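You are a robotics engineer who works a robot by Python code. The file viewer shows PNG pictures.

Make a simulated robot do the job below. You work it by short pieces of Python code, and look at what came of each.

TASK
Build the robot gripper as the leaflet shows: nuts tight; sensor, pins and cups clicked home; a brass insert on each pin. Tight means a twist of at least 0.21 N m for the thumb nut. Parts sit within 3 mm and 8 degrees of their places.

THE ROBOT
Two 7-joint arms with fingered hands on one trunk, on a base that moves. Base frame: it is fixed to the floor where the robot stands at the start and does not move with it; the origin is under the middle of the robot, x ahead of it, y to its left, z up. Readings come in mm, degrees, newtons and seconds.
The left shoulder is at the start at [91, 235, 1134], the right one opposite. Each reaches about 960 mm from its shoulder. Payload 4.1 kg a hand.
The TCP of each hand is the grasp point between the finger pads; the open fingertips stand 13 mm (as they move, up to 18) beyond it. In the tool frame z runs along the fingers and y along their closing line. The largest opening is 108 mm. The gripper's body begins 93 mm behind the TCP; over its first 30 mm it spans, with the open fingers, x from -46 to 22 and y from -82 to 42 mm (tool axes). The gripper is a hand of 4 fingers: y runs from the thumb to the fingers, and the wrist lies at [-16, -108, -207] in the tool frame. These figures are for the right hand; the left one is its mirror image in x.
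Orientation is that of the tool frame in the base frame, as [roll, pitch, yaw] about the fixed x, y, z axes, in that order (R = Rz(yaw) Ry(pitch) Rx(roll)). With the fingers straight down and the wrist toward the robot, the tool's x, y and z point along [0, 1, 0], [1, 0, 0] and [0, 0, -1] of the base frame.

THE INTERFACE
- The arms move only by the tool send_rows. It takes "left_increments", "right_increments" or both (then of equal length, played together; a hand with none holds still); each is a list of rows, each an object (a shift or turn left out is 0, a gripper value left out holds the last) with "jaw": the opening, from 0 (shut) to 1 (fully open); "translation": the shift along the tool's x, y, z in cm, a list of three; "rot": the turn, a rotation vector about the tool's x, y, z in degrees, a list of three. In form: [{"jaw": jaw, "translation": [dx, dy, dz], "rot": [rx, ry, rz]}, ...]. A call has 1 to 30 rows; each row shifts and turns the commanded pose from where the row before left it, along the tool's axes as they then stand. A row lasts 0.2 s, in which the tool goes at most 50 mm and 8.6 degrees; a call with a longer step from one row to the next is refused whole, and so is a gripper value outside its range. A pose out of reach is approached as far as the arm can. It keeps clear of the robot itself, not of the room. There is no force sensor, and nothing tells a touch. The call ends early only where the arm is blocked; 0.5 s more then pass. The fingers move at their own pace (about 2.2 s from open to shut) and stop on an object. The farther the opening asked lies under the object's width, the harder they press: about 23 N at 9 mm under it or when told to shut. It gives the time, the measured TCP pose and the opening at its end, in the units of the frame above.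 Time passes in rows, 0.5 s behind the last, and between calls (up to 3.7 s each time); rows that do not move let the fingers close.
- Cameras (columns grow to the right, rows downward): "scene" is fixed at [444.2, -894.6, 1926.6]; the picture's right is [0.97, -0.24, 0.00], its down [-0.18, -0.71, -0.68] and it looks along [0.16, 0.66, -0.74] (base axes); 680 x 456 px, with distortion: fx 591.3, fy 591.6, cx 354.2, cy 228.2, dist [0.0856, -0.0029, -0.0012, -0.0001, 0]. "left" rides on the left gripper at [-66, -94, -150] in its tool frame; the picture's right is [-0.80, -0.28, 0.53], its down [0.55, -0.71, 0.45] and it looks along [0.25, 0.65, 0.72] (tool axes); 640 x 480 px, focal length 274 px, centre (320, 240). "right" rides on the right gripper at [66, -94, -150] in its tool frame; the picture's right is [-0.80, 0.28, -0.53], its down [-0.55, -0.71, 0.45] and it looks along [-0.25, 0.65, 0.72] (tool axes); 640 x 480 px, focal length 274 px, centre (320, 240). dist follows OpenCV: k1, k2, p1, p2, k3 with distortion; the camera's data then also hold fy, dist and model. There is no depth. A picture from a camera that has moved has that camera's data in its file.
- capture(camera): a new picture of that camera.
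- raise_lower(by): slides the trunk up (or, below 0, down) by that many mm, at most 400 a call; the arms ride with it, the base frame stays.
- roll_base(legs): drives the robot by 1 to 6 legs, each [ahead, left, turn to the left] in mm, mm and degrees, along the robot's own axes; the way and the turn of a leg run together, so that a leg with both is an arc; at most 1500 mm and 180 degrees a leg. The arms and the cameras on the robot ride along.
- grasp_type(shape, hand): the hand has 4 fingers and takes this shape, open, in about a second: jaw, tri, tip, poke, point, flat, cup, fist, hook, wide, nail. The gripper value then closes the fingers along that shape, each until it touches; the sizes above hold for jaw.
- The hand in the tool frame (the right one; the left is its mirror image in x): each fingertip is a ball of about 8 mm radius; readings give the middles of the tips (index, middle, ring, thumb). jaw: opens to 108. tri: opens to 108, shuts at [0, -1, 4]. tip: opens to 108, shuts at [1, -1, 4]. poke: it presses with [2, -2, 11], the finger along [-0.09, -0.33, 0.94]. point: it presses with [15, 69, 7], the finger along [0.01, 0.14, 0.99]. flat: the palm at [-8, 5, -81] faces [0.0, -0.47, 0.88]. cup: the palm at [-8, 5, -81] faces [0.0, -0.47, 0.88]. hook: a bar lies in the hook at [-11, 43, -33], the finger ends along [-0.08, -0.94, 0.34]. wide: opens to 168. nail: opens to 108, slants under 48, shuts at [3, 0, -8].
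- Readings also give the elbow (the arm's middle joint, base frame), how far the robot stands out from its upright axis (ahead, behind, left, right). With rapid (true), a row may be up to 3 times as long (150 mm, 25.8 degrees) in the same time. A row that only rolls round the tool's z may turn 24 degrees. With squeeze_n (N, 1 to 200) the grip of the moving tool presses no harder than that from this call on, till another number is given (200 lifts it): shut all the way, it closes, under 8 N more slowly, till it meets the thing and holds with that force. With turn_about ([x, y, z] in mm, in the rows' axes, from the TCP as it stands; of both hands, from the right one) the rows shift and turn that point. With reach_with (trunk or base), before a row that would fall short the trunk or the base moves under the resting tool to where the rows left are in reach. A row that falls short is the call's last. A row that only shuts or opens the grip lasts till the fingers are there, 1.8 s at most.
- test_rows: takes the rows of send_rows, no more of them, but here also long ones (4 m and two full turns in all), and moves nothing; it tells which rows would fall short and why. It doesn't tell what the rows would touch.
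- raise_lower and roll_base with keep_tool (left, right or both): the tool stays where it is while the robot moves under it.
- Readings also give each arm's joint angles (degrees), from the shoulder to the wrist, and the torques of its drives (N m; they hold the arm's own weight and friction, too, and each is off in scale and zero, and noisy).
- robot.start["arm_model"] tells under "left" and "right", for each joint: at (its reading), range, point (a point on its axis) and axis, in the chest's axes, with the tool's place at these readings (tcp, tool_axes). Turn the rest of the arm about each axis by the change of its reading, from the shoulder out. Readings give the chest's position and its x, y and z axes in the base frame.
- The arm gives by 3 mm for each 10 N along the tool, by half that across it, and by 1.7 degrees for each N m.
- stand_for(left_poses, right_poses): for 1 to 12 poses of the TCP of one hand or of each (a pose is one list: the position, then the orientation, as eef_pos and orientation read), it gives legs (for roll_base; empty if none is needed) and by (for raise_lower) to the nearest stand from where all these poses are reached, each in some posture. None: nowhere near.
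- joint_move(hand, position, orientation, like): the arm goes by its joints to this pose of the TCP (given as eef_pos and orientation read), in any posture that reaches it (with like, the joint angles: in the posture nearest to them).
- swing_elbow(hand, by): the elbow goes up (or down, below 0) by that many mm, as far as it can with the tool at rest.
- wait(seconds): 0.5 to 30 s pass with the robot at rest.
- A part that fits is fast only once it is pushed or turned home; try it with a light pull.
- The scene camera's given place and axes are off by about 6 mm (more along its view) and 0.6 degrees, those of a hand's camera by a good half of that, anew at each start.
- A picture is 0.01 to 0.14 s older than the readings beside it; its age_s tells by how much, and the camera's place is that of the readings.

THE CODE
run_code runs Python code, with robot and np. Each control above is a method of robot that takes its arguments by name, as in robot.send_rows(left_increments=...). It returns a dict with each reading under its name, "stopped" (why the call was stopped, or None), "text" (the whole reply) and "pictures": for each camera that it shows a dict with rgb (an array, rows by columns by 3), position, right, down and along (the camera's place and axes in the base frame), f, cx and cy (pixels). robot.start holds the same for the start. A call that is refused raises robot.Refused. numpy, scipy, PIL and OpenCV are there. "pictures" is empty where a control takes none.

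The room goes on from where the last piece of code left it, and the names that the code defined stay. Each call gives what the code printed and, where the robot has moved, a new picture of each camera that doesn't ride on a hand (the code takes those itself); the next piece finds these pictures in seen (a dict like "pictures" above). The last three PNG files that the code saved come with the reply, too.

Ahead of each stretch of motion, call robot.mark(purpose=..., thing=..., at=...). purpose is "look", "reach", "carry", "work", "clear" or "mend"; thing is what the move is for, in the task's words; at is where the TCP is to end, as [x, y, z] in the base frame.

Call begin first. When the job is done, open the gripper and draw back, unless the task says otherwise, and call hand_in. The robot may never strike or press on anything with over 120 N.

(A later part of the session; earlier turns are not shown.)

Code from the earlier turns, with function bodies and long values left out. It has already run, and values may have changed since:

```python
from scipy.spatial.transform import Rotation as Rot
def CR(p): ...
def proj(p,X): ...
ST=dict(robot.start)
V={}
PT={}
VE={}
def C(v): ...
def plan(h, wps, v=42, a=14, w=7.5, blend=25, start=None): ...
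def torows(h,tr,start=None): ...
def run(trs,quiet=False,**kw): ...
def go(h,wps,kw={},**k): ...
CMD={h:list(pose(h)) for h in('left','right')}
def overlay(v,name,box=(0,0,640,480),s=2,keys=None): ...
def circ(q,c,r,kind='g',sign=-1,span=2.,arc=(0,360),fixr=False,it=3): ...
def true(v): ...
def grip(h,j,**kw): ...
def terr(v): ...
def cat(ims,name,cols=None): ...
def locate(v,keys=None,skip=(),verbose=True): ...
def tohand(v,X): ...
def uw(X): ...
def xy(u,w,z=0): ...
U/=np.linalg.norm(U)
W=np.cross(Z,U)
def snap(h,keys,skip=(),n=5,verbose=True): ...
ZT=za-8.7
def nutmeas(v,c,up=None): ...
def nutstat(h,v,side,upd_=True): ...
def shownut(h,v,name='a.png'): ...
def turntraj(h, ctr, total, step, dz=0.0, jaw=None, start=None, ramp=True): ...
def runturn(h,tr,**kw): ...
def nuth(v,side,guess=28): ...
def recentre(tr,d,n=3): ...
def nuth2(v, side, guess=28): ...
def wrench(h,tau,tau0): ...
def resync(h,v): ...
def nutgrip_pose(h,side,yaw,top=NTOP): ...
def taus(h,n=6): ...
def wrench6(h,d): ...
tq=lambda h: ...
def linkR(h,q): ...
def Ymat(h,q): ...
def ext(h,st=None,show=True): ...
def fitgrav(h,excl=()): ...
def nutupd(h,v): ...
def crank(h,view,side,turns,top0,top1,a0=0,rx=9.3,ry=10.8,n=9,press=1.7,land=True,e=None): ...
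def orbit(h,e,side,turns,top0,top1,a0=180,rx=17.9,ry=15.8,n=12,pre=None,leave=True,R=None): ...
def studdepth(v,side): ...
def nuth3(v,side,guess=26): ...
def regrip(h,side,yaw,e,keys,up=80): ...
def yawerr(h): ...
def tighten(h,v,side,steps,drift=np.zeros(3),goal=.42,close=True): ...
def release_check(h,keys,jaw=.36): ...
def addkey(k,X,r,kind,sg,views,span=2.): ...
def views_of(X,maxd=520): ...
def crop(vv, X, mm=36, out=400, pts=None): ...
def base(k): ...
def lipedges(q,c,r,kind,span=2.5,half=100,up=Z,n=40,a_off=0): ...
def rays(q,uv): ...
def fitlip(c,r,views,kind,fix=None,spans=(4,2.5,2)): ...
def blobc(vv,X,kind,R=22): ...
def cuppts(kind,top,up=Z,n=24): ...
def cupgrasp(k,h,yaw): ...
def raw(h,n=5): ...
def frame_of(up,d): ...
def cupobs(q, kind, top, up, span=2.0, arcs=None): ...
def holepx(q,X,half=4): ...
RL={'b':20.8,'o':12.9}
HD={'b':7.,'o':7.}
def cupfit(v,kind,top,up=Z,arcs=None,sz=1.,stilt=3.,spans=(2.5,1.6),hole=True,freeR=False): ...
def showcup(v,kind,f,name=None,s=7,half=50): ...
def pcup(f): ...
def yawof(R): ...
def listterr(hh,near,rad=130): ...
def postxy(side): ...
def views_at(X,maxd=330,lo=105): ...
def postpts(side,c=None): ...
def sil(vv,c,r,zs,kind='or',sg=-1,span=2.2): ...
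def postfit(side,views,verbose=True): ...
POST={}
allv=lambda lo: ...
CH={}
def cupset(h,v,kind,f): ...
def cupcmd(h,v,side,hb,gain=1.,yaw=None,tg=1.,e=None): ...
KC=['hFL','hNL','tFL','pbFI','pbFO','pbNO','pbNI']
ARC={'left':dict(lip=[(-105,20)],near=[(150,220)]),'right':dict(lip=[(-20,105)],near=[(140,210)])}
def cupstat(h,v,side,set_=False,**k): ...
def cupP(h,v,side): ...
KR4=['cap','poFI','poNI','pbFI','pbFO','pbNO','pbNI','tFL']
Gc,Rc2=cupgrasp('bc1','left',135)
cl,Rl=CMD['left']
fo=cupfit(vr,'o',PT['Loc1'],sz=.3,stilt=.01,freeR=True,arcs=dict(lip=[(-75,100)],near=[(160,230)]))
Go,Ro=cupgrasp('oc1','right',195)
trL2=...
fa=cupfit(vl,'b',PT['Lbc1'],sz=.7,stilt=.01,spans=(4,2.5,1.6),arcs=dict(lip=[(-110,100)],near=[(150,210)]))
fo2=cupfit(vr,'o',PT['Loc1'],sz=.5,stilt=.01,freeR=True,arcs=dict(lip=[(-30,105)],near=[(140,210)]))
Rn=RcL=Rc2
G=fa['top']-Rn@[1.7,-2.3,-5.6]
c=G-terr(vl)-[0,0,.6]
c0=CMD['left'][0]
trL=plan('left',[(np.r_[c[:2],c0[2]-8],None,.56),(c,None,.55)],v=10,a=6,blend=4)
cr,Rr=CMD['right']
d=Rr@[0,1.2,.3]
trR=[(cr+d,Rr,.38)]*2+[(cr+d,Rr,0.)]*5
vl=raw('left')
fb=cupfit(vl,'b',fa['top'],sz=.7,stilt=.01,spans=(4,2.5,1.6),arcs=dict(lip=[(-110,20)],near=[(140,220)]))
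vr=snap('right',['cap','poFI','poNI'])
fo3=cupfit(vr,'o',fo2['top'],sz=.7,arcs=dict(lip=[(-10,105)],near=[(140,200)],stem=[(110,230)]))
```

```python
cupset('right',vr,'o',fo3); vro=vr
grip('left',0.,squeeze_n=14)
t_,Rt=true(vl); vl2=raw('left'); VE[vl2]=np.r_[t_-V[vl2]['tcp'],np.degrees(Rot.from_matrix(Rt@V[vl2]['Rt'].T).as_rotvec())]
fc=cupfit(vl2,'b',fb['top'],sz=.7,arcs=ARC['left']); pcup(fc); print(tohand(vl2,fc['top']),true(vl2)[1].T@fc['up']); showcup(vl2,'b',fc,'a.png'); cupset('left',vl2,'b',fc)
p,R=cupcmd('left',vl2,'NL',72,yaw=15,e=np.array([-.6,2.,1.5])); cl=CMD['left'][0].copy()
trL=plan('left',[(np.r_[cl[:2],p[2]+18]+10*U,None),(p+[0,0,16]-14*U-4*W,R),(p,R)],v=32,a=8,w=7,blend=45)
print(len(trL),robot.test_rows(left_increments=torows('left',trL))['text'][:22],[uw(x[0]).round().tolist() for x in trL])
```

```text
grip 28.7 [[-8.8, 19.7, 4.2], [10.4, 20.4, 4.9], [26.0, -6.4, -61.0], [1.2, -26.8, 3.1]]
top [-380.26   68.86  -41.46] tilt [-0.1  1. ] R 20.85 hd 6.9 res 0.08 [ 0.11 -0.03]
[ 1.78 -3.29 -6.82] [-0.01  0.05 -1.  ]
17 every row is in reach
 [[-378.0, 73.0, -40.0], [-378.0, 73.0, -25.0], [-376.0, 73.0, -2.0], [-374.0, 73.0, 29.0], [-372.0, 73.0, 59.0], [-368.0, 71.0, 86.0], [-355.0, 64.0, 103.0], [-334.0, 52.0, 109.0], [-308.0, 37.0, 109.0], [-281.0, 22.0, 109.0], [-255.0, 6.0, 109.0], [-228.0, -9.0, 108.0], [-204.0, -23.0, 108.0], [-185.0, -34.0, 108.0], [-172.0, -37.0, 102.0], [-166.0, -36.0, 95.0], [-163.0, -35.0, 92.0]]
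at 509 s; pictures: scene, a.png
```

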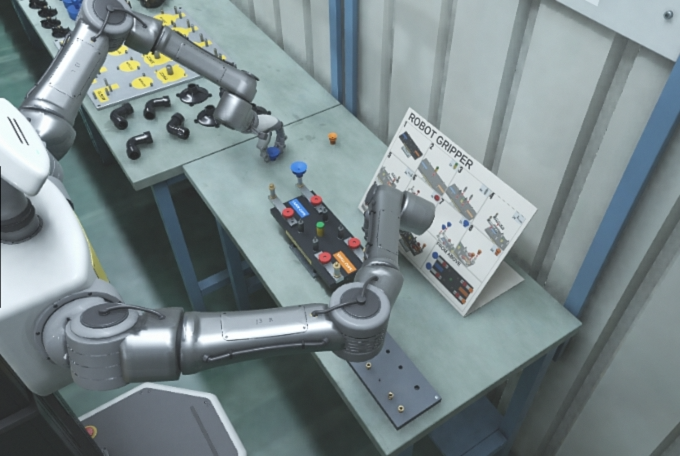

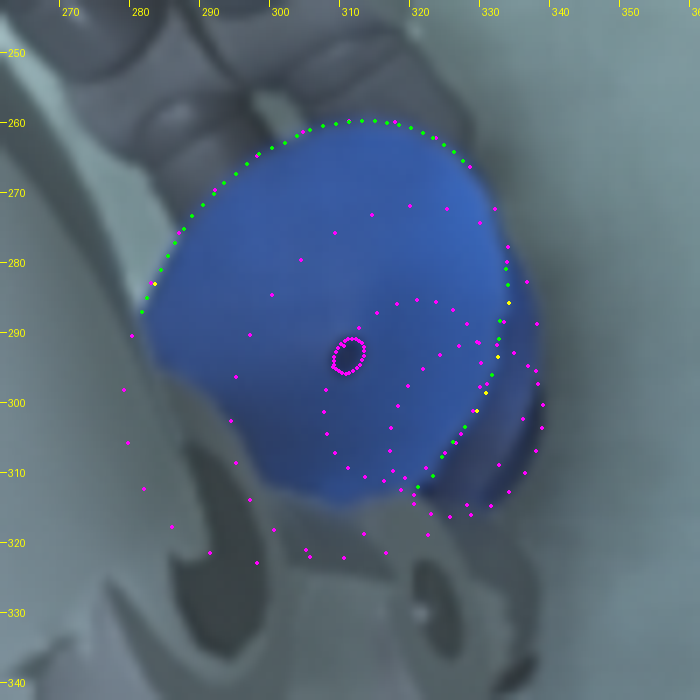

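```python
pr,Rr=cupcmd('right',vro,'FR',72,yaw=-5,e=np.array([.5,3.4,.3])); cr=CMD['right'][0].copy()
trR=plan('right',[(np.r_[cr[:2],pr[2]+14],None),(pr+[0,0,14]+6*W-5*U,Rr),(pr,Rr)],v=26,a=8,w=7,blend=36)
print(len(trR),robot.test_rows(right_increments=torows('right',trR))['text'][:22],[uw(x[0]).round().tolist() for x in trR])
robot.mark(purpose='carry',thing='blue cup onto the near-left post (left hand); orange cup to the far-right post (right hand)',at=[float(x) for x in p])
run({'left':trL,'right':trR}); print(ST['left_fingertips'],ST['right_fingertips'],ST['left_joint angles'],ST['right_joint angles'])
h='left'; v=raw('left'); overlay(v,'b.png',s=2,keys=KC+['cap'])
vr=raw('right'); overlay(vr,'c.png',s=2,keys=KC+['cap','hNR','hFR','poFI','poNI','poFO','poNO'])
```

```text
14 every row is in reach
 [[72.0, 113.0, -38.0], [72.0, 113.0, -23.0], [72.0, 113.0, -1.0], [72.0, 113.0, 23.0], [72.0, 113.0, 47.0], [72.0, 113.0, 71.0], [74.0, 111.0, 92.0], [81.0, 103.0, 105.0], [94.0, 88.0, 110.0], [109.0, 70.0, 110.0], [123.0, 54.0, 110.0], [132.0, 43.0, 107.0], [135.0, 39.0, 99.0], [136.0, 38.0, 96.0]]
left t 513.0 pos [504.5 199.2 963.5] ori [177.6, 0.6, 150.0] w 27.2 err [-1.52  1.55  1.55] [-0.42 -0.04  0.  ]
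right t 513.0 pos [678.2 -56.5 966.4] ori [179.5, -0.2, -170.3] w 14.3 err [1.42 2.28 0.69] [-0.18  0.07 -0.3 ]
[[-10.2, 18.6, 3.9], [9.2, 19.9, 3.8], [26.5, -3.8, -71.5], [1.7, -25.8, 3.3]] [[10.0, 11.6, 4.9], [-9.2, 13.9, 4.3], [-27.4, -4.6, -70.4], [-1.0, -19.0, 2.9]] [121.9, 49.8, -116.0, 113.2, -100.3, 75.1, -55.3] [84.0, 63.2, -72.7, 104.2, 113.9, -54.4, -26.3]
at 513 s; pictures: scene, b.png, c.png
```

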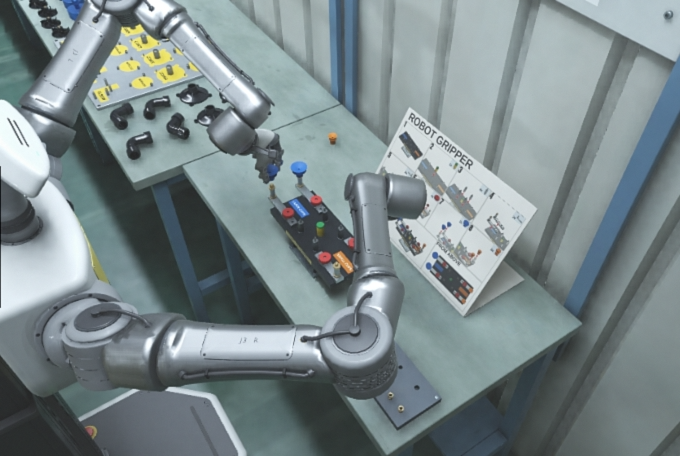

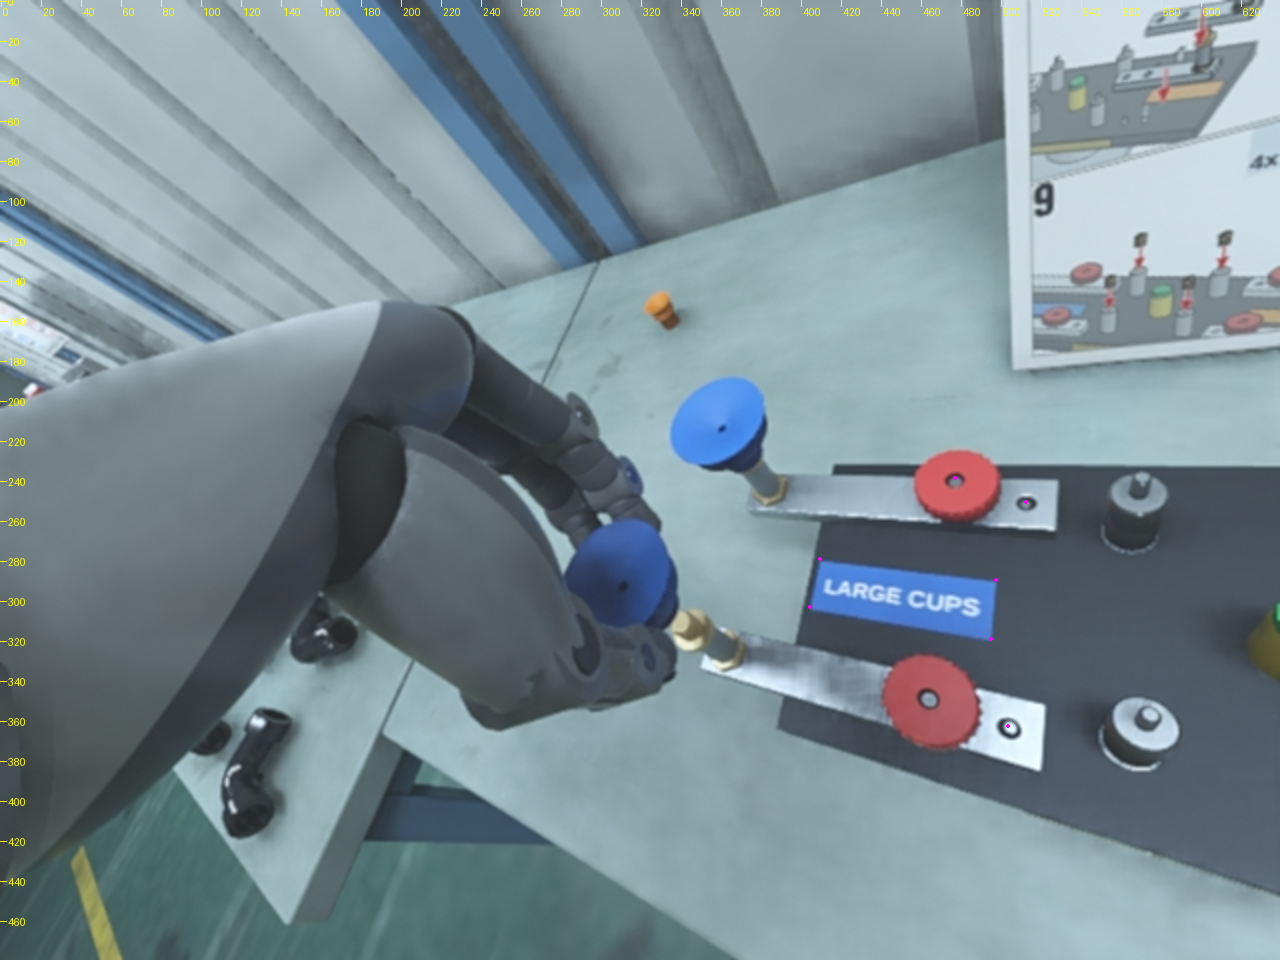

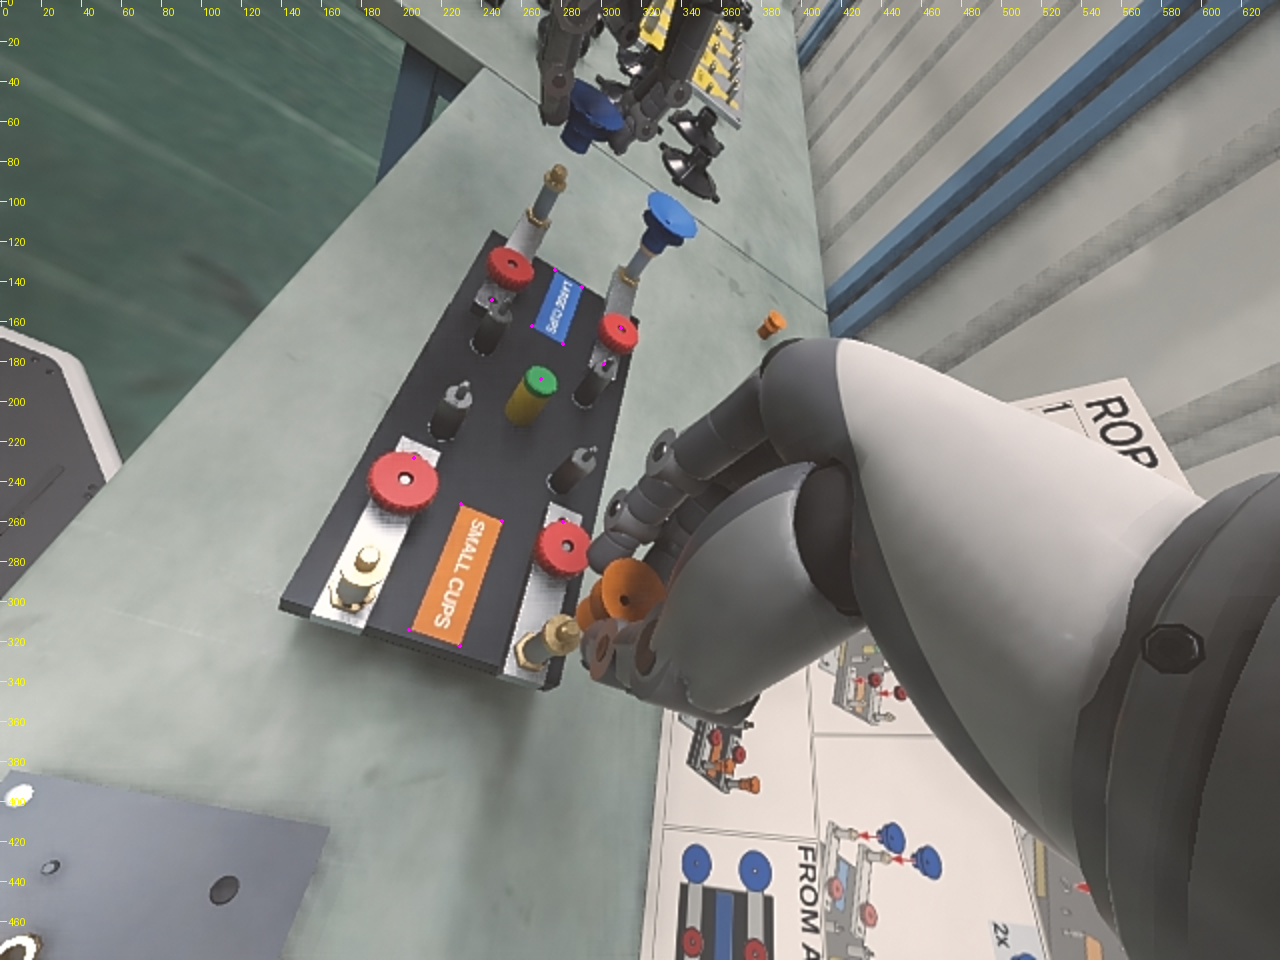

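```python
KR5=['cap','poFI','poNI','poFO','poNO','pbFI','pbFO','pbNO','pbNI','tFL']
locate(v,KC); locate(vr,KR5)
f=cupstat(h,v,'NL')
ff=cupfit(v,'b',POST['FL']+[0,0,73],arcs=dict(lip=[(-105,105)],near=[(150,210)])); pcup(ff)
P=cupP(h,v,'NL')
cat([showcup(v,'b',f),crop(v,POST['NL']+[0,0,60],22,700,P),crop(vr,POST['NL']+[0,0,70],36,700,P),crop(vr,POST['FL']+[0,0,56],26,700,np.r_[cuppts('b',POST['FL']+[0,0,73]),postpts('FL',POST['FL'])])],'a.png',2)
```

```text
L206 located (7, 0.12) ['hFL', 'hNL', 'tFL', 'pbFI', 'pbFO', 'pbNO', 'pbNI'] true-cmd [-0.65  1.95  1.78] [-0.45 -0.14 -0.17]
R207 located (10, 0.14) ['cap', 'tFL', 'poFI', 'poFO', 'poNO', 'poNI', 'pbFI', 'pbFO', 'pbNO', 'pbNI'] true-cmd [1.26 2.37 1.67] [-0.18  0.07 -0.23]
bottom pred [ 0.06 -0.16 72.3 ] meas [ 0.64 -0.59 73.52] tilt [0.4 1.5] top moved [0.8  0.18 1.21] res 0.08
top [-164.63   40.23   72.62] tilt [ 0.5 -0.9] R 20.85 hd 6.9 res 0.05 [ 0.09 -0.05]
at 513 s; pictures: a.png
```

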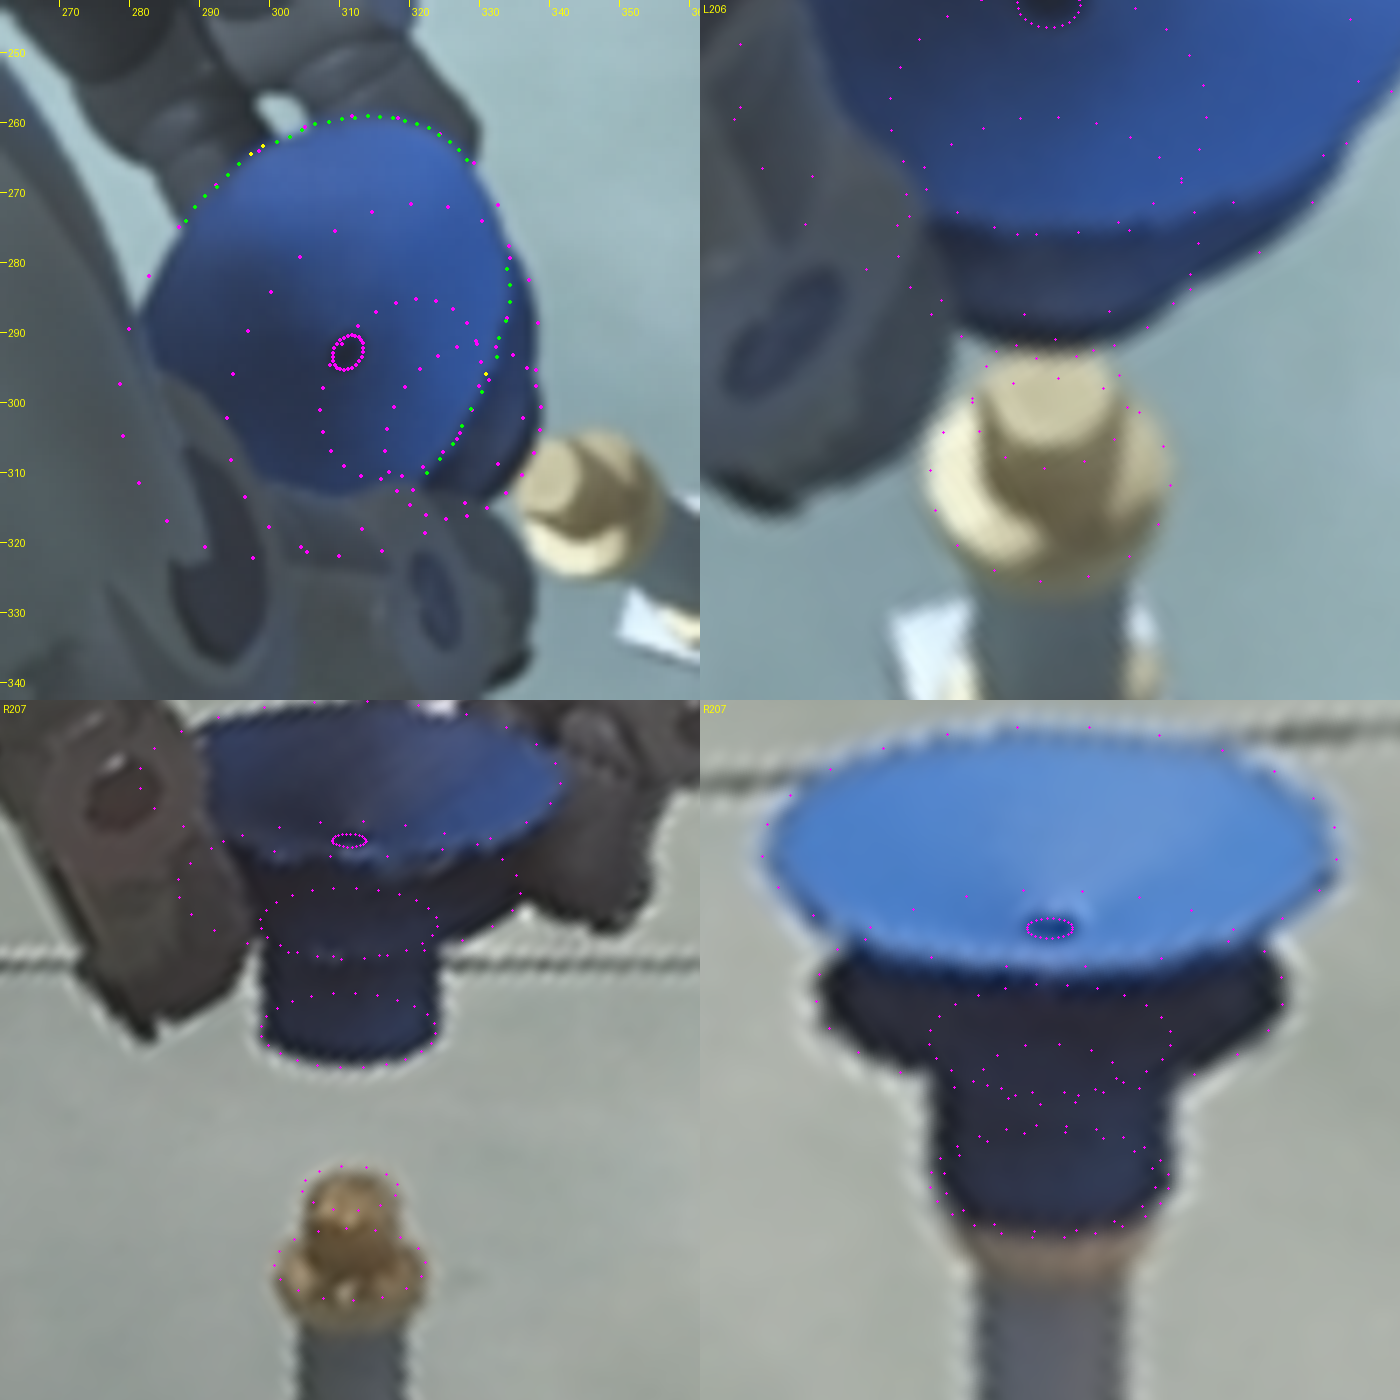

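```python
POST['NL']=xy(-164.85,-38.7)
c,Rn=cupcmd(h,v,'NL',56,gain=.8,tg=0); c0=CMD[h][0]
go(h,[(np.r_[c[:2],c0[2]-5],Rn),(c,Rn)],v=7,a=3.5,blend=2)
v=snap(h,KC); f=cupstat(h,v,'NL'); vr=snap('right',KR5,verbose=False)
P=cupP(h,v,'NL'); cat([showcup(v,'b',f),crop(vr,POST['NL']+[0,0,60],30,700,P)],'a.png',2); print(ext(h))
```

```text
left t 514.3 pos [505.7 198.8 946.9] ori [177.6, 0.6, 150.0] w 27.2 err [-0.37  0.78  1.25] [-0.42 -0.04  0.  ]
L208 located (7, 0.12) ['hFL', 'hNL', 'tFL', 'pbFI', 'pbFO', 'pbNO', 'pbNI'] true-cmd [-0.44  1.47  1.97] [-0.46 -0.14 -0.15]
bottom pred [ 0.61 -0.01 56.19] meas [ 1.37 -0.43 57.74] tilt [0.4 1.2] top moved [0.97 0.02 1.54] res 0.09
[-0.19 -0.54 -0.07  0.  ]
at 514 s; pictures: scene, a.png
```

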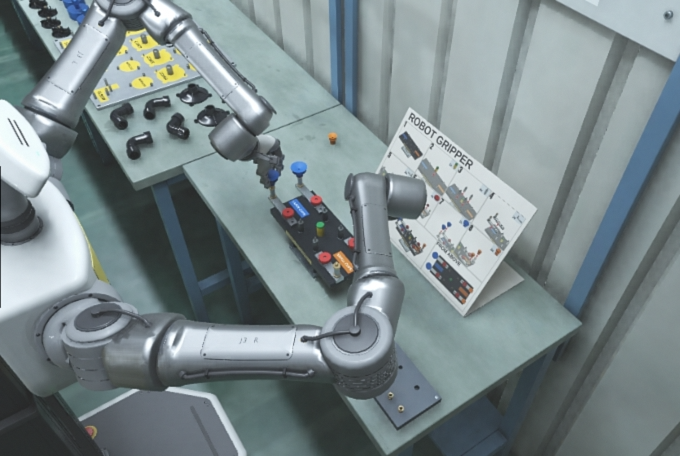

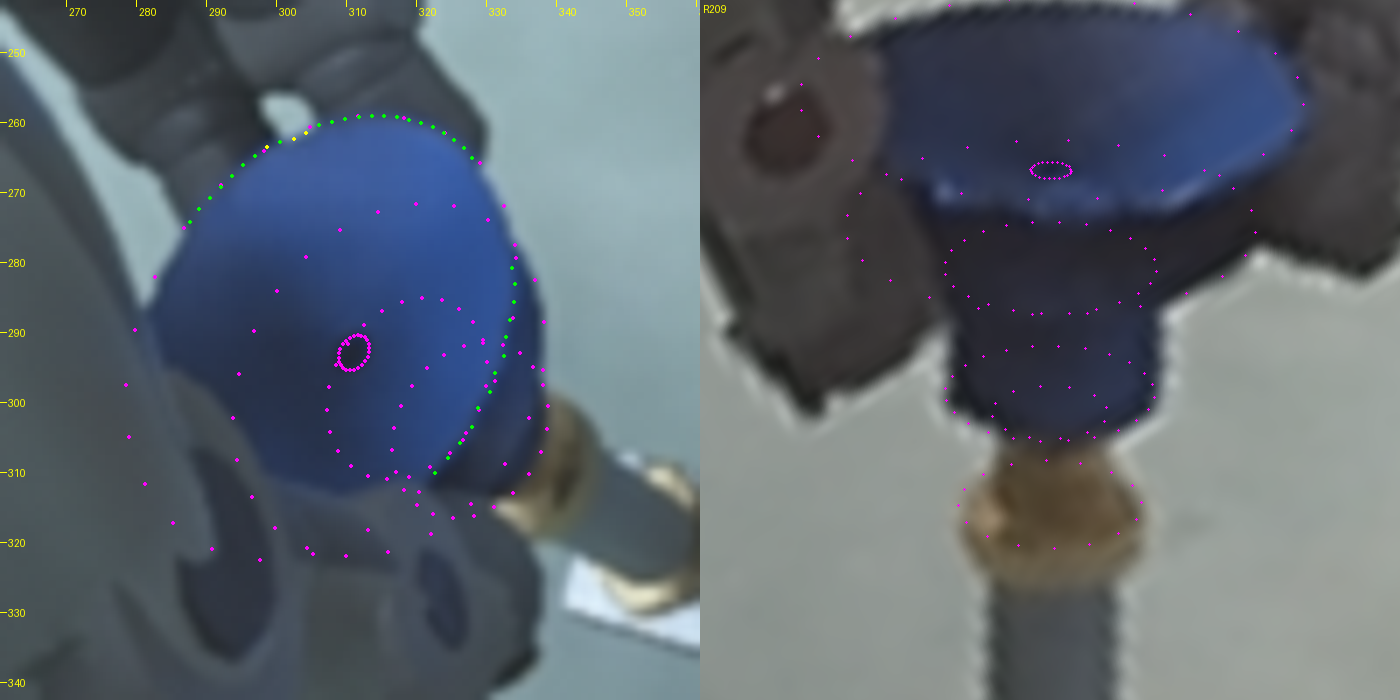

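```python
c0,Rc=CMD[h]; d=-.55*U
run({h:[(c0+d+[0,0,-.8],Rc,0.),(c0+d+[0,0,-3.2],Rc,0.),(c0+d+[0,0,-5.8],Rc,0.)]})
v=snap(h,KC); f=cupstat(h,v,'NL'); vr=snap('right',KR5,verbose=False)
P=cupP(h,v,'NL'); cat([showcup(v,'b',f),crop(vr,POST['NL']+[0,0,60],30,700,P)],'a.png',2); print(ext(h),ST['left_fingertips'])
```

```text
left t 515.4 pos [506.1 198.5 940.9] ori [177.6, 0.6, 150.0] w 27.1 err [ 0.22 -0.03  1.05] [-0.42 -0.04  0.  ]
L210 located (7, 0.11) ['hFL', 'hNL', 'tFL', 'pbFI', 'pbFO', 'pbNO', 'pbNI'] true-cmd [-0.33  1.04  1.59] [-0.41 -0.11 -0.22]
bottom pred [ 0.48 -0.06 50.  ] meas [ 0.91 -0.55 51.64] tilt [1.1 1.4] top moved [0.98 0.08 1.63] res 0.1
[ 0.17 -0.52 -2.04 -0.02] [[-10.2, 18.6, 3.9], [8.7, 18.7, 3.9], [26.5, -3.8, -71.5], [1.7, -25.8, 3.3]]
at 515 s; pictures: scene, a.png
```

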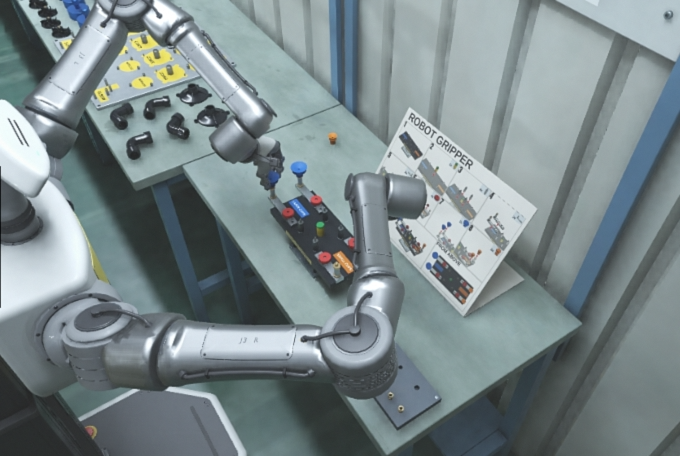

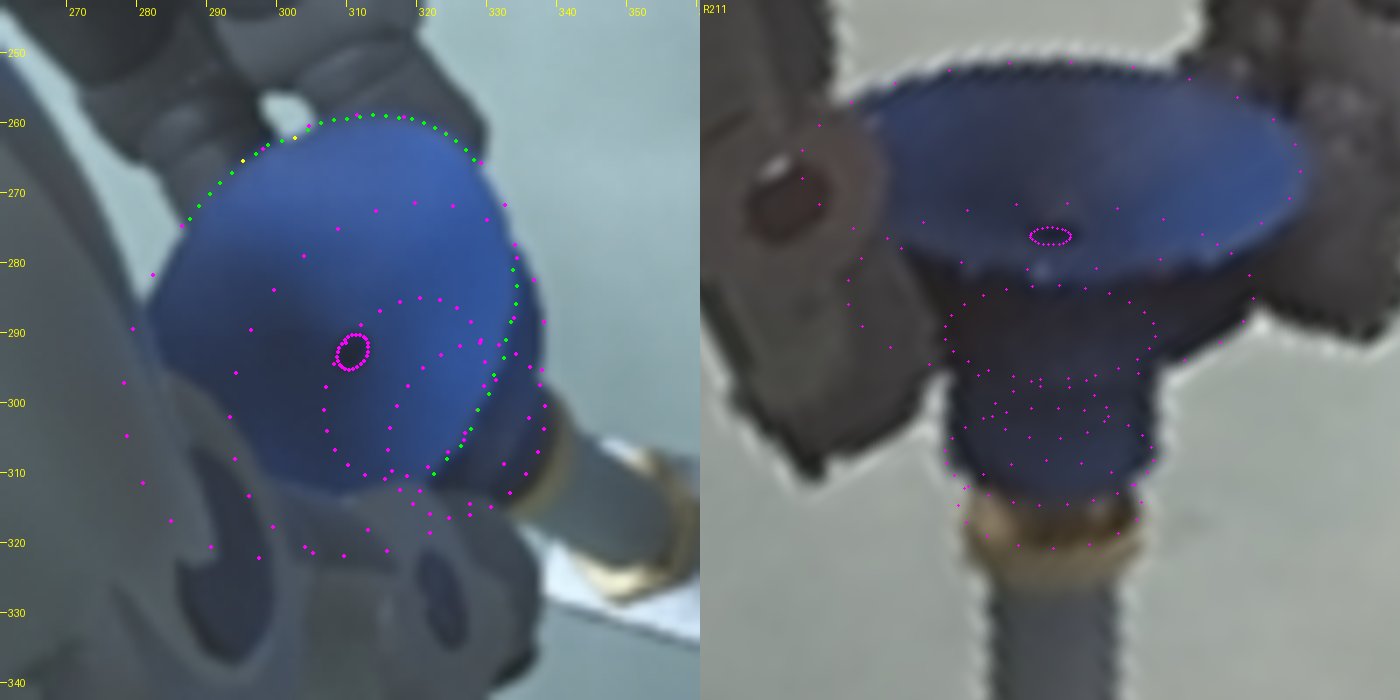

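```python
c0,Rc=CMD[h]; d=-.3*U
robot.mark(purpose='work',thing='press the second blue cup home',at=[float(x) for x in c0+[0,0,-5]])
run({h:[(c0+d+[0,0,-z],Rc,0.) for z in (2,4.5,6.5,8.5,10,10.8)]},squeeze_n=20)
v=snap(h,KC); f=cupstat(h,v,'NL',sz=3); vseat=snap('right',KR5,verbose=False); x=ext(h); print(x,ST['left_fingertips'])
PS=np.r_[cuppts('b',POST['NL']+[0,0,73]),postpts('NL',POST['NL'])]
ims=[crop(vseat,POST['NL']+[0,0,56],26,700,PS)]
if x[2]<-7:
    c0,Rc=CMD[h]; robot.mark(purpose='work',thing='light pull on the second blue cup',at=[float(x) for x in c0+[0,0,6]])
    run({h:[(c0+[0,0,z],Rc,0.) for z in (2.5,5.2,7.4)]})
    v=snap(h,KC); f=cupstat(h,v,'NL',sz=3); vr=snap('right',KR5,verbose=False); print(ext(h)); ims.append(crop(vr,POST['NL']+[0,0,56],26,700,PS))
cat(ims,'a.png',2)
```

```text
left t 517.1 pos [505.4 198.7 934.4] ori [177.6, 0.7, 150.0] w 26.4 err [-0.37 -0.12  5.35] [-0.47 -0.13 -0.  ]
L212 located (7, 0.11) ['hFL', 'hNL', 'tFL', 'pbFI', 'pbFO', 'pbNO', 'pbNI'] true-cmd [-0.51  0.84  5.69] [-0.44 -0.21 -0.18]
bottom pred [ 0.33 -0.26 43.3 ] meas [ 0.84 -0.66 46.49] tilt [0.4 0.9] top moved [ 0.76 -0.07  3.19] res 0.05
[  2.2    0.96 -12.12  -0.01] [[-10.5, 16.4, 3.5], [10.1, 18.2, 3.9], [26.5, -3.8, -71.5], [1.4, -24.8, 3.2]]
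left t 518.2 pos [506.3 200.  935.2] ori [177.7, 0.6, 149.9] w 25.6 err [ 0.53  1.18 -1.25] [-0.51  0.01 -0.1 ]
L214 located (7, 0.11) ['hFL', 'hNL', 'tFL', 'pbFI', 'pbFO', 'pbNO', 'pbNI'] true-cmd [-0.48  1.09 -0.53] [-0.47 -0.09 -0.2 ]
bottom pred [ 0.09 -0.19 44.49] meas [ 1.2  -0.49 46.63] tilt [-0.2  0.2] top moved [ 1.03 -0.35  2.14] res 0.06
[-0.66  1.76  6.64 -0.01]
at 518 s; pictures: scene, a.png
```

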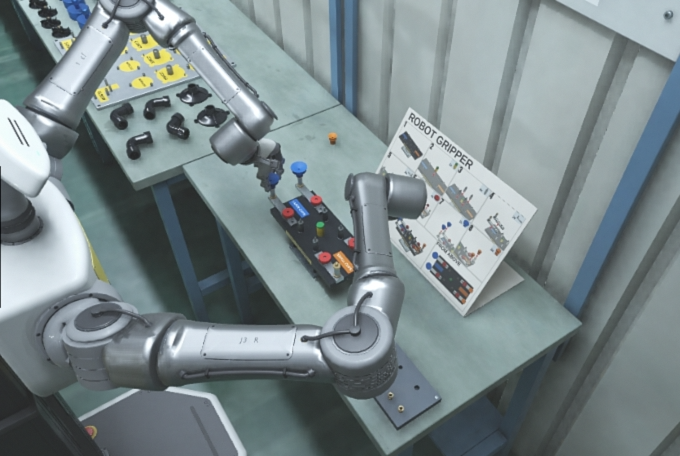

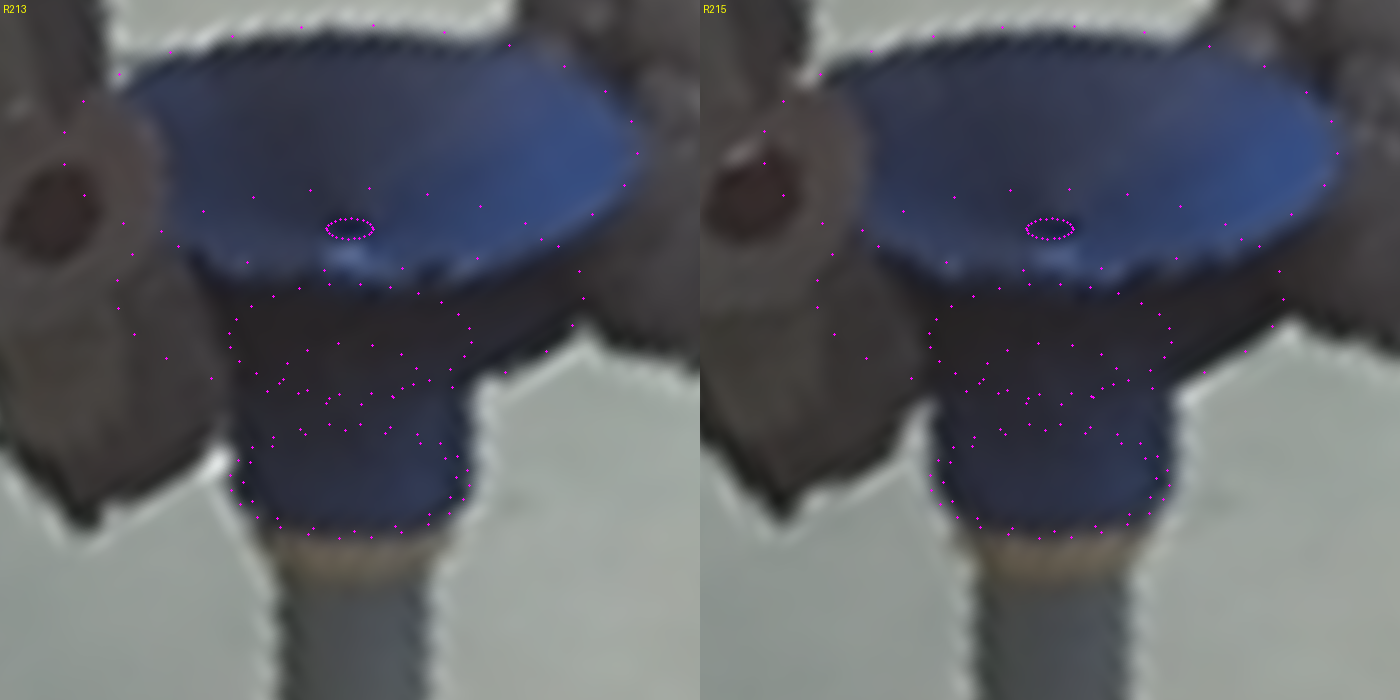

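```python
h='right'; AO={'right':dict(lip=[(-10,105)],near=[(140,200)],stem=[(115,215)]),'left':dict(lip=[(-105,10)],near=[(160,220)],stem=[(145,245)])}
f=cupstat(h,vr,'FR',arcs=AO[h])
for s_ in ['FR','NR']:
    g=circ(C(vr),POST[s_]+[0,0,45],8,'or',-1,span=1.5); print(s_,uw(g[0]).round(2),g[1:])
P=cupP(h,vr,'FR')
cat([showcup(vr,'o',f),crop(vr,POST['FR']+[0,0,60],22,700,P),crop(vr,POST['NR']+[0,0,45],14,700,postpts('NR',POST['NR'])),crop('R204',POST['FR']+[0,0,45],14,700,postpts('FR',POST['FR']))],'a.png',2)
```

```text
bottom pred [ 1.22  0.87 73.24] meas [ 1.23  0.44 73.92] tilt [0.5 0.5] top moved [ 0.28 -0.05  0.68] res 0.07
FR [135.69  39.74  45.  ] (np.float64(8.201390099572103), 0.18721028133703754, np.float64(0.9166666666666666))
NR [135.46 -39.59  45.  ] (np.float64(8.583212589811305), 0.27985598713237536, np.float64(0.8958333333333334))
at 518 s; pictures: a.png
```

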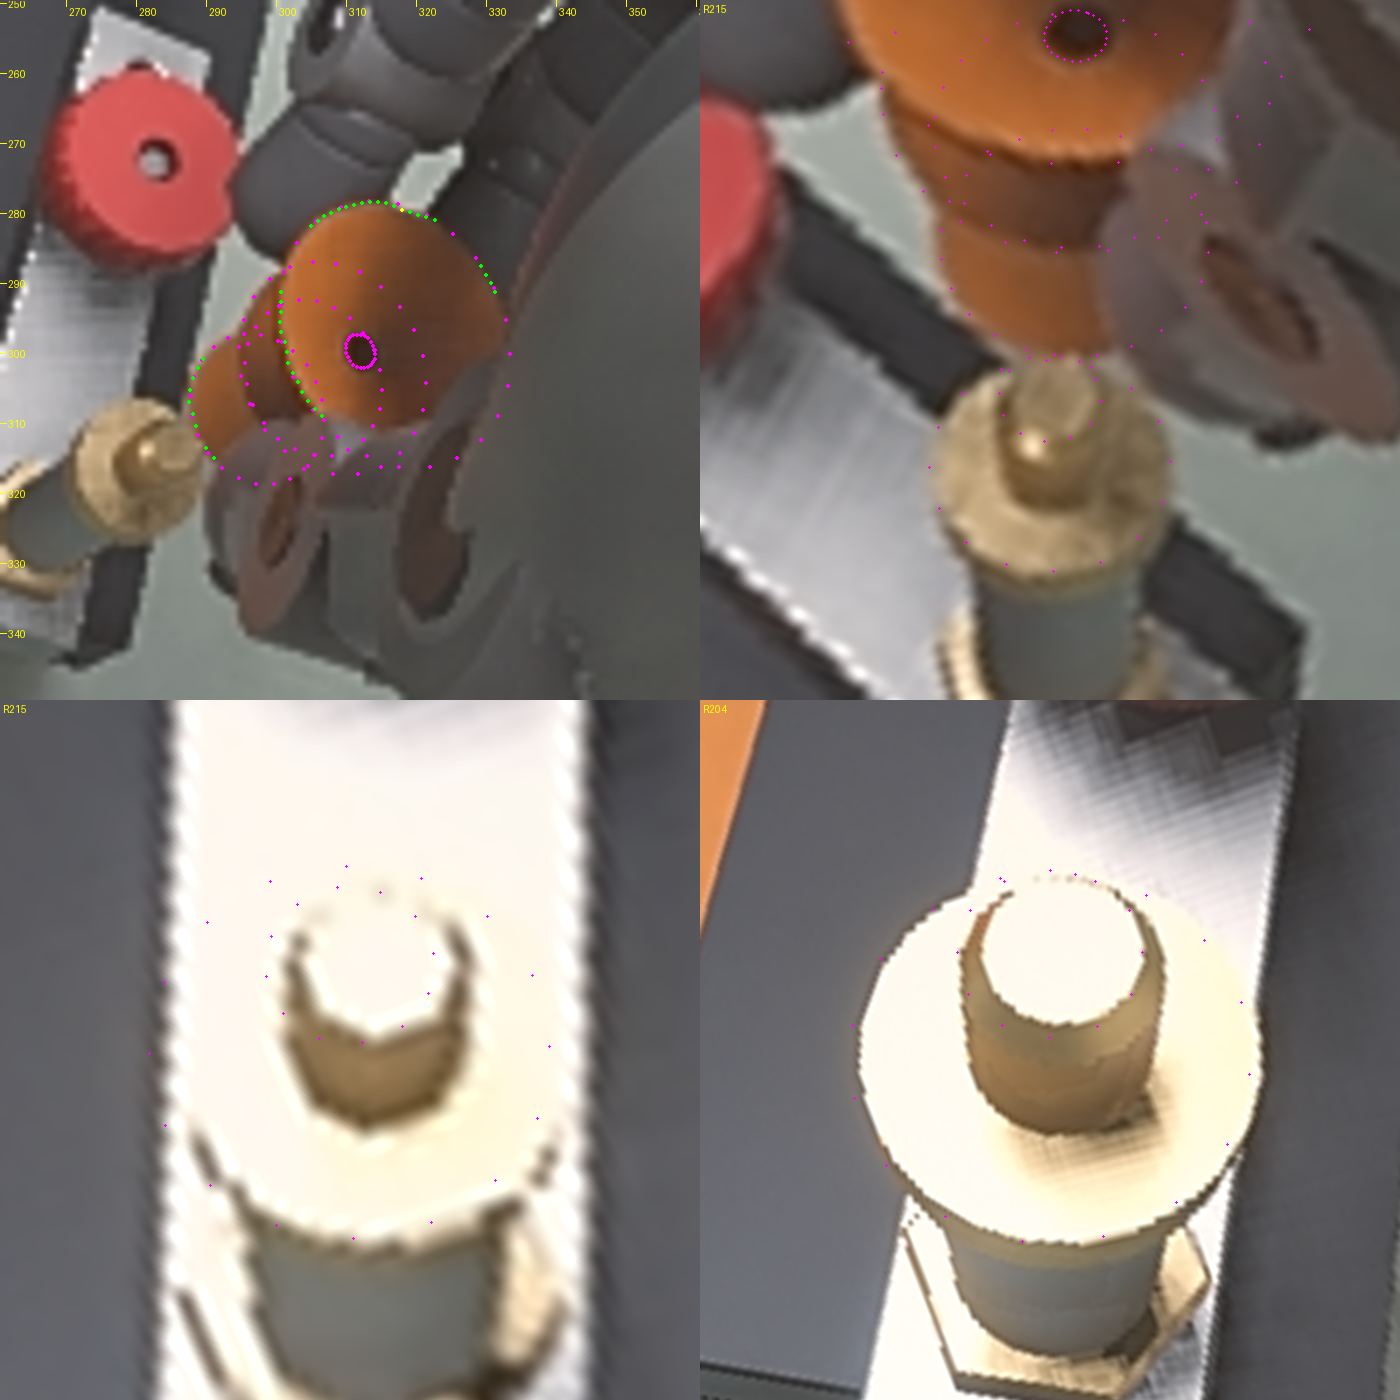

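```python
POST['FR']=xy(135.1,40.2); POST['NR']=xy(135.0,-39.3)
n0=dict(CH['right']); cupset('right',vr,'o',f); CH['right']['top']=(CH['right']['top']+n0['top'])/2; u_=CH['right']['up']+n0['up']; CH['right']['up']=u_/np.linalg.norm(u_)
c,Rn=cupcmd('right',vr,'FR',56,gain=.85,tg=.5); c0=CMD['right'][0]
trR=plan('right',[(np.r_[c[:2],c0[2]-5],Rn),(c,Rn)],v=7,a=3.5,blend=2)
Go2,Ro2=cupgrasp('oc2','left',135); cl,Rl=CMD['left']
trL=plan('left',[(cl+[0,0,52],None,.52),(np.r_[Go2[:2]+20*U[:2]-34*W[:2],965],Ro2,.42),(Go2+[0,0,42]-[-.3,1.3,0],None,.42)],v=38,a=11,blend=26,start=(cl,Rl,.52))
t=robot.test_rows(left_increments=torows('left',trL))['text']; print(len(trL),t[:22],[uw(x[0]).round().tolist() for x in trL]); assert t.startswith('every')
robot.mark(purpose='clear',thing='blue cup on the near-left post',at=[float(x) for x in cl])
run({'left':[(cl,Rl,.52)]},quiet=True)
robot.mark(purpose='carry',thing='orange cup onto the far-right post (right hand); left hand reaches for the other orange cup',at=[float(x) for x in c])
run({'left':trL,'right':trR})
vl=raw('left'); fa=cupfit(vl,'o',PT['Loc2'],sz=.7,stilt=.01,spans=(4,2.5,1.6),arcs=dict(lip=[(-110,80)],near=[(160,220)])); pcup(fa); print(terr(vl),ST['left_joint angles'])
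vr=snap('right',KR5); f=cupstat('right',vr,'FR',arcs=dict(AO['right'],stem=[(115,160)]))
cat([showcup(vl,'o',fa),crop(vr,POST['FR']+[0,0,55],20,700,cupP('right',vr,'FR'))],'a.png'); print(ext('right'))
```

```text
16 every row is in reach
 [[-164.0, -35.0, 77.0], [-165.0, -34.0, 97.0], [-171.0, -24.0, 115.0], [-190.0, 5.0, 115.0], [-209.0, 35.0, 112.0], [-228.0, 65.0, 109.0], [-248.0, 96.0, 106.0], [-267.0, 126.0, 103.0], [-287.0, 156.0, 101.0], [-306.0, 186.0, 98.0], [-323.0, 214.0, 90.0], [-332.0, 229.0, 63.0], [-338.0, 239.0, 34.0], [-341.0, 246.0, 14.0], [-344.0, 250.0, 1.0], [-345.0, 252.0, -4.0]]
left t 523.8 pos [714.9 466.3 864.9] ori [178.4, 0.3, 134.7] w 45.3 err [ 1.71 -0.19 -0.81] [-0.35 -0.07 -0.3 ]
right t 523.8 pos [676.8 -55.8 948.8] ori [179.5, -0.2, -170.3] w 16.3 err [0.93 2.42 0.67] [-0.07  0.17 -0.3 ]
top [-345.96  250.91  -40.87] tilt [0. 0.] R 12.85 hd 7.0 res 0.07 [ 0.1  -0.15]
[ 1.47  0.34 -0.57] [92.0, 47.0, -112.0, 47.1, -87.7, 42.9, -127.7]
R217 located (10, 0.13) ['cap', 'tFL', 'poFI', 'poFO', 'poNO', 'poNI', 'pbFI', 'pbFO', 'pbNO', 'pbNI'] true-cmd [0.91 2.96 1.66] [-0.1   0.18 -0.24]
bottom pred [-0.57 -0.44 56.12] meas [ 0.12 -1.26 57.31] tilt [-0.4  1.3] top moved [ 0.36 -0.26  1.18] res 0.05
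[-0.39  0.82 -1.74 -0.  ]
at 524 s; pictures: scene, a.png
```

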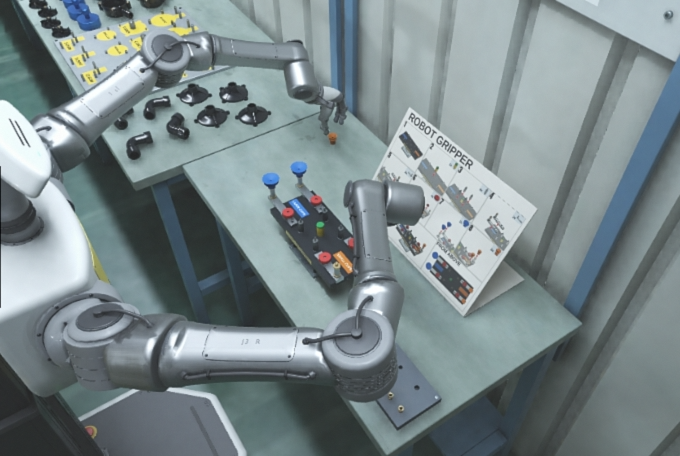

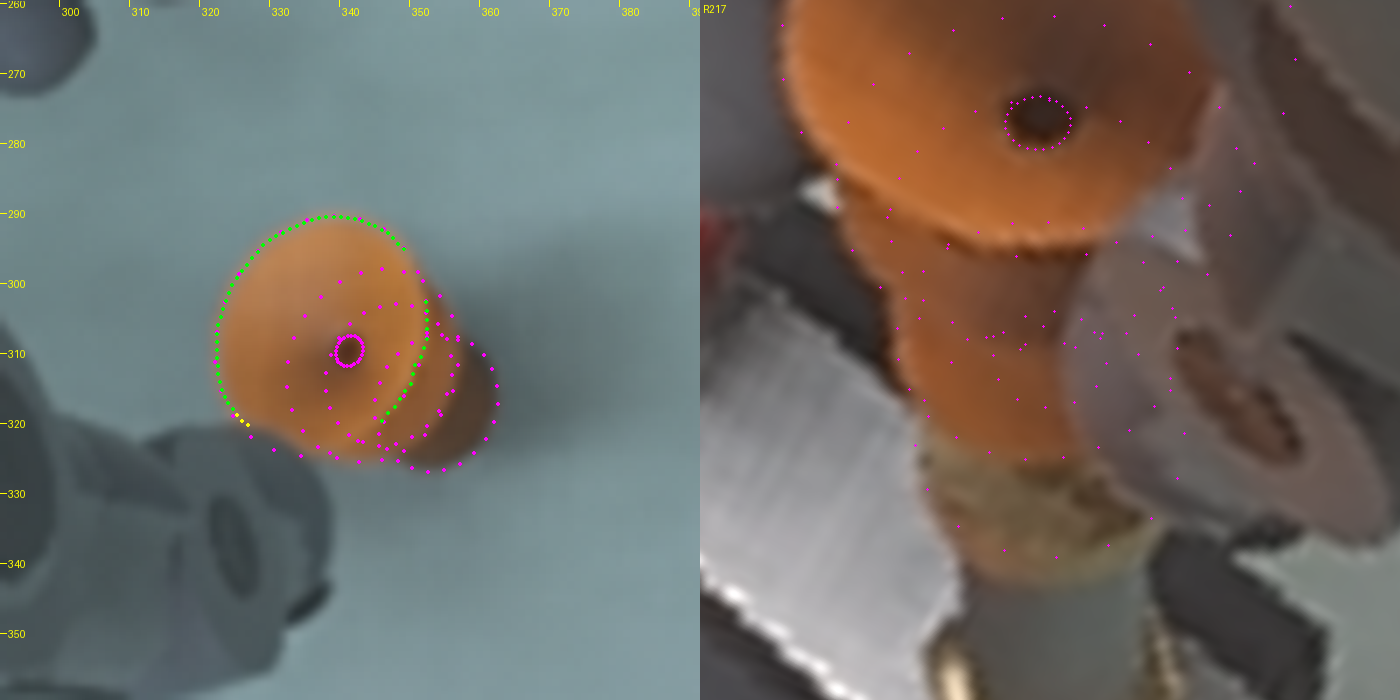

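```python
c0,Rc=CMD['right']; d=.5*U+.6*W
trR=[(c0+d+[0,0,-.5],Rc,0.),(c0+d+[0,0,-1.5],Rc,0.),(c0+d+[0,0,-3.5],Rc,0.),(c0+d+[0,0,-5.8],Rc,0.)]
G=fa['top']-Ro2@[1.3,-1.3,-4.4]; c=G-terr(vl)-[0,0,.3]; cl=CMD['left'][0]
trL=plan('left',[(np.r_[c[:2],cl[2]-8],None,.4),(c,None,.38)],v=10,a=6,blend=4)
run({'left':trL,'right':trR})
vl=raw('left'); fb=cupfit(vl,'o',fa['top'],sz=.7,stilt=.01,spans=(4,2.5,1.6),arcs=dict(lip=[(-105,20)],near=[(150,220)])); pcup(fb); print(tohand(vl,fb['top']),terr(vl))
vr=snap('right',KR5); f=cupstat('right',vr,'FR',arcs=dict(AO['right'],stem=[(115,150)]))
cat([showcup(vl,'o',fb),crop(vr,POST['FR']+[0,0,55],20,700,cupP('right',vr,'FR'))],'a.png'); print(ext('right'))
```

```text
left t 525.5 pos [714.  467.8 825.7] ori [178.4, 0.3, 134.7] w 39.1 err [1.6  0.83 0.57] [-0.35 -0.07 -0.3 ]
right t 525.5 pos [677.7 -55.6 944.1] ori [179.5, -0.2, -170.3] w 16.5 err [1.09 2.88 1.77] [-0.07  0.17 -0.3 ]
top [-346.46  251.52  -41.26] tilt [-0.  0.] R 12.85 hd 7.0 res 0.07 [ 0.06 -0.1 ]
[ 1.21 -1.25 -3.38] [1.76 1.   0.36]
R219 located (10, 0.13) ['cap', 'tFL', 'poFI', 'poFO', 'poNO', 'poNI', 'pbFI', 'pbFO', 'pbNO', 'pbNI'] true-cmd [0.84 2.54 1.1 ] [-0.13  0.22 -0.24]
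bottom pred [ 0.31 -0.06 49.76] meas [ 1.04 -0.97 51.18] tilt [-0.5  1.4] top moved [ 0.38 -0.32  1.41] res 0.09
[-0.3   0.6  -1.47 -0.05]
at 526 s; pictures: scene, a.png
```

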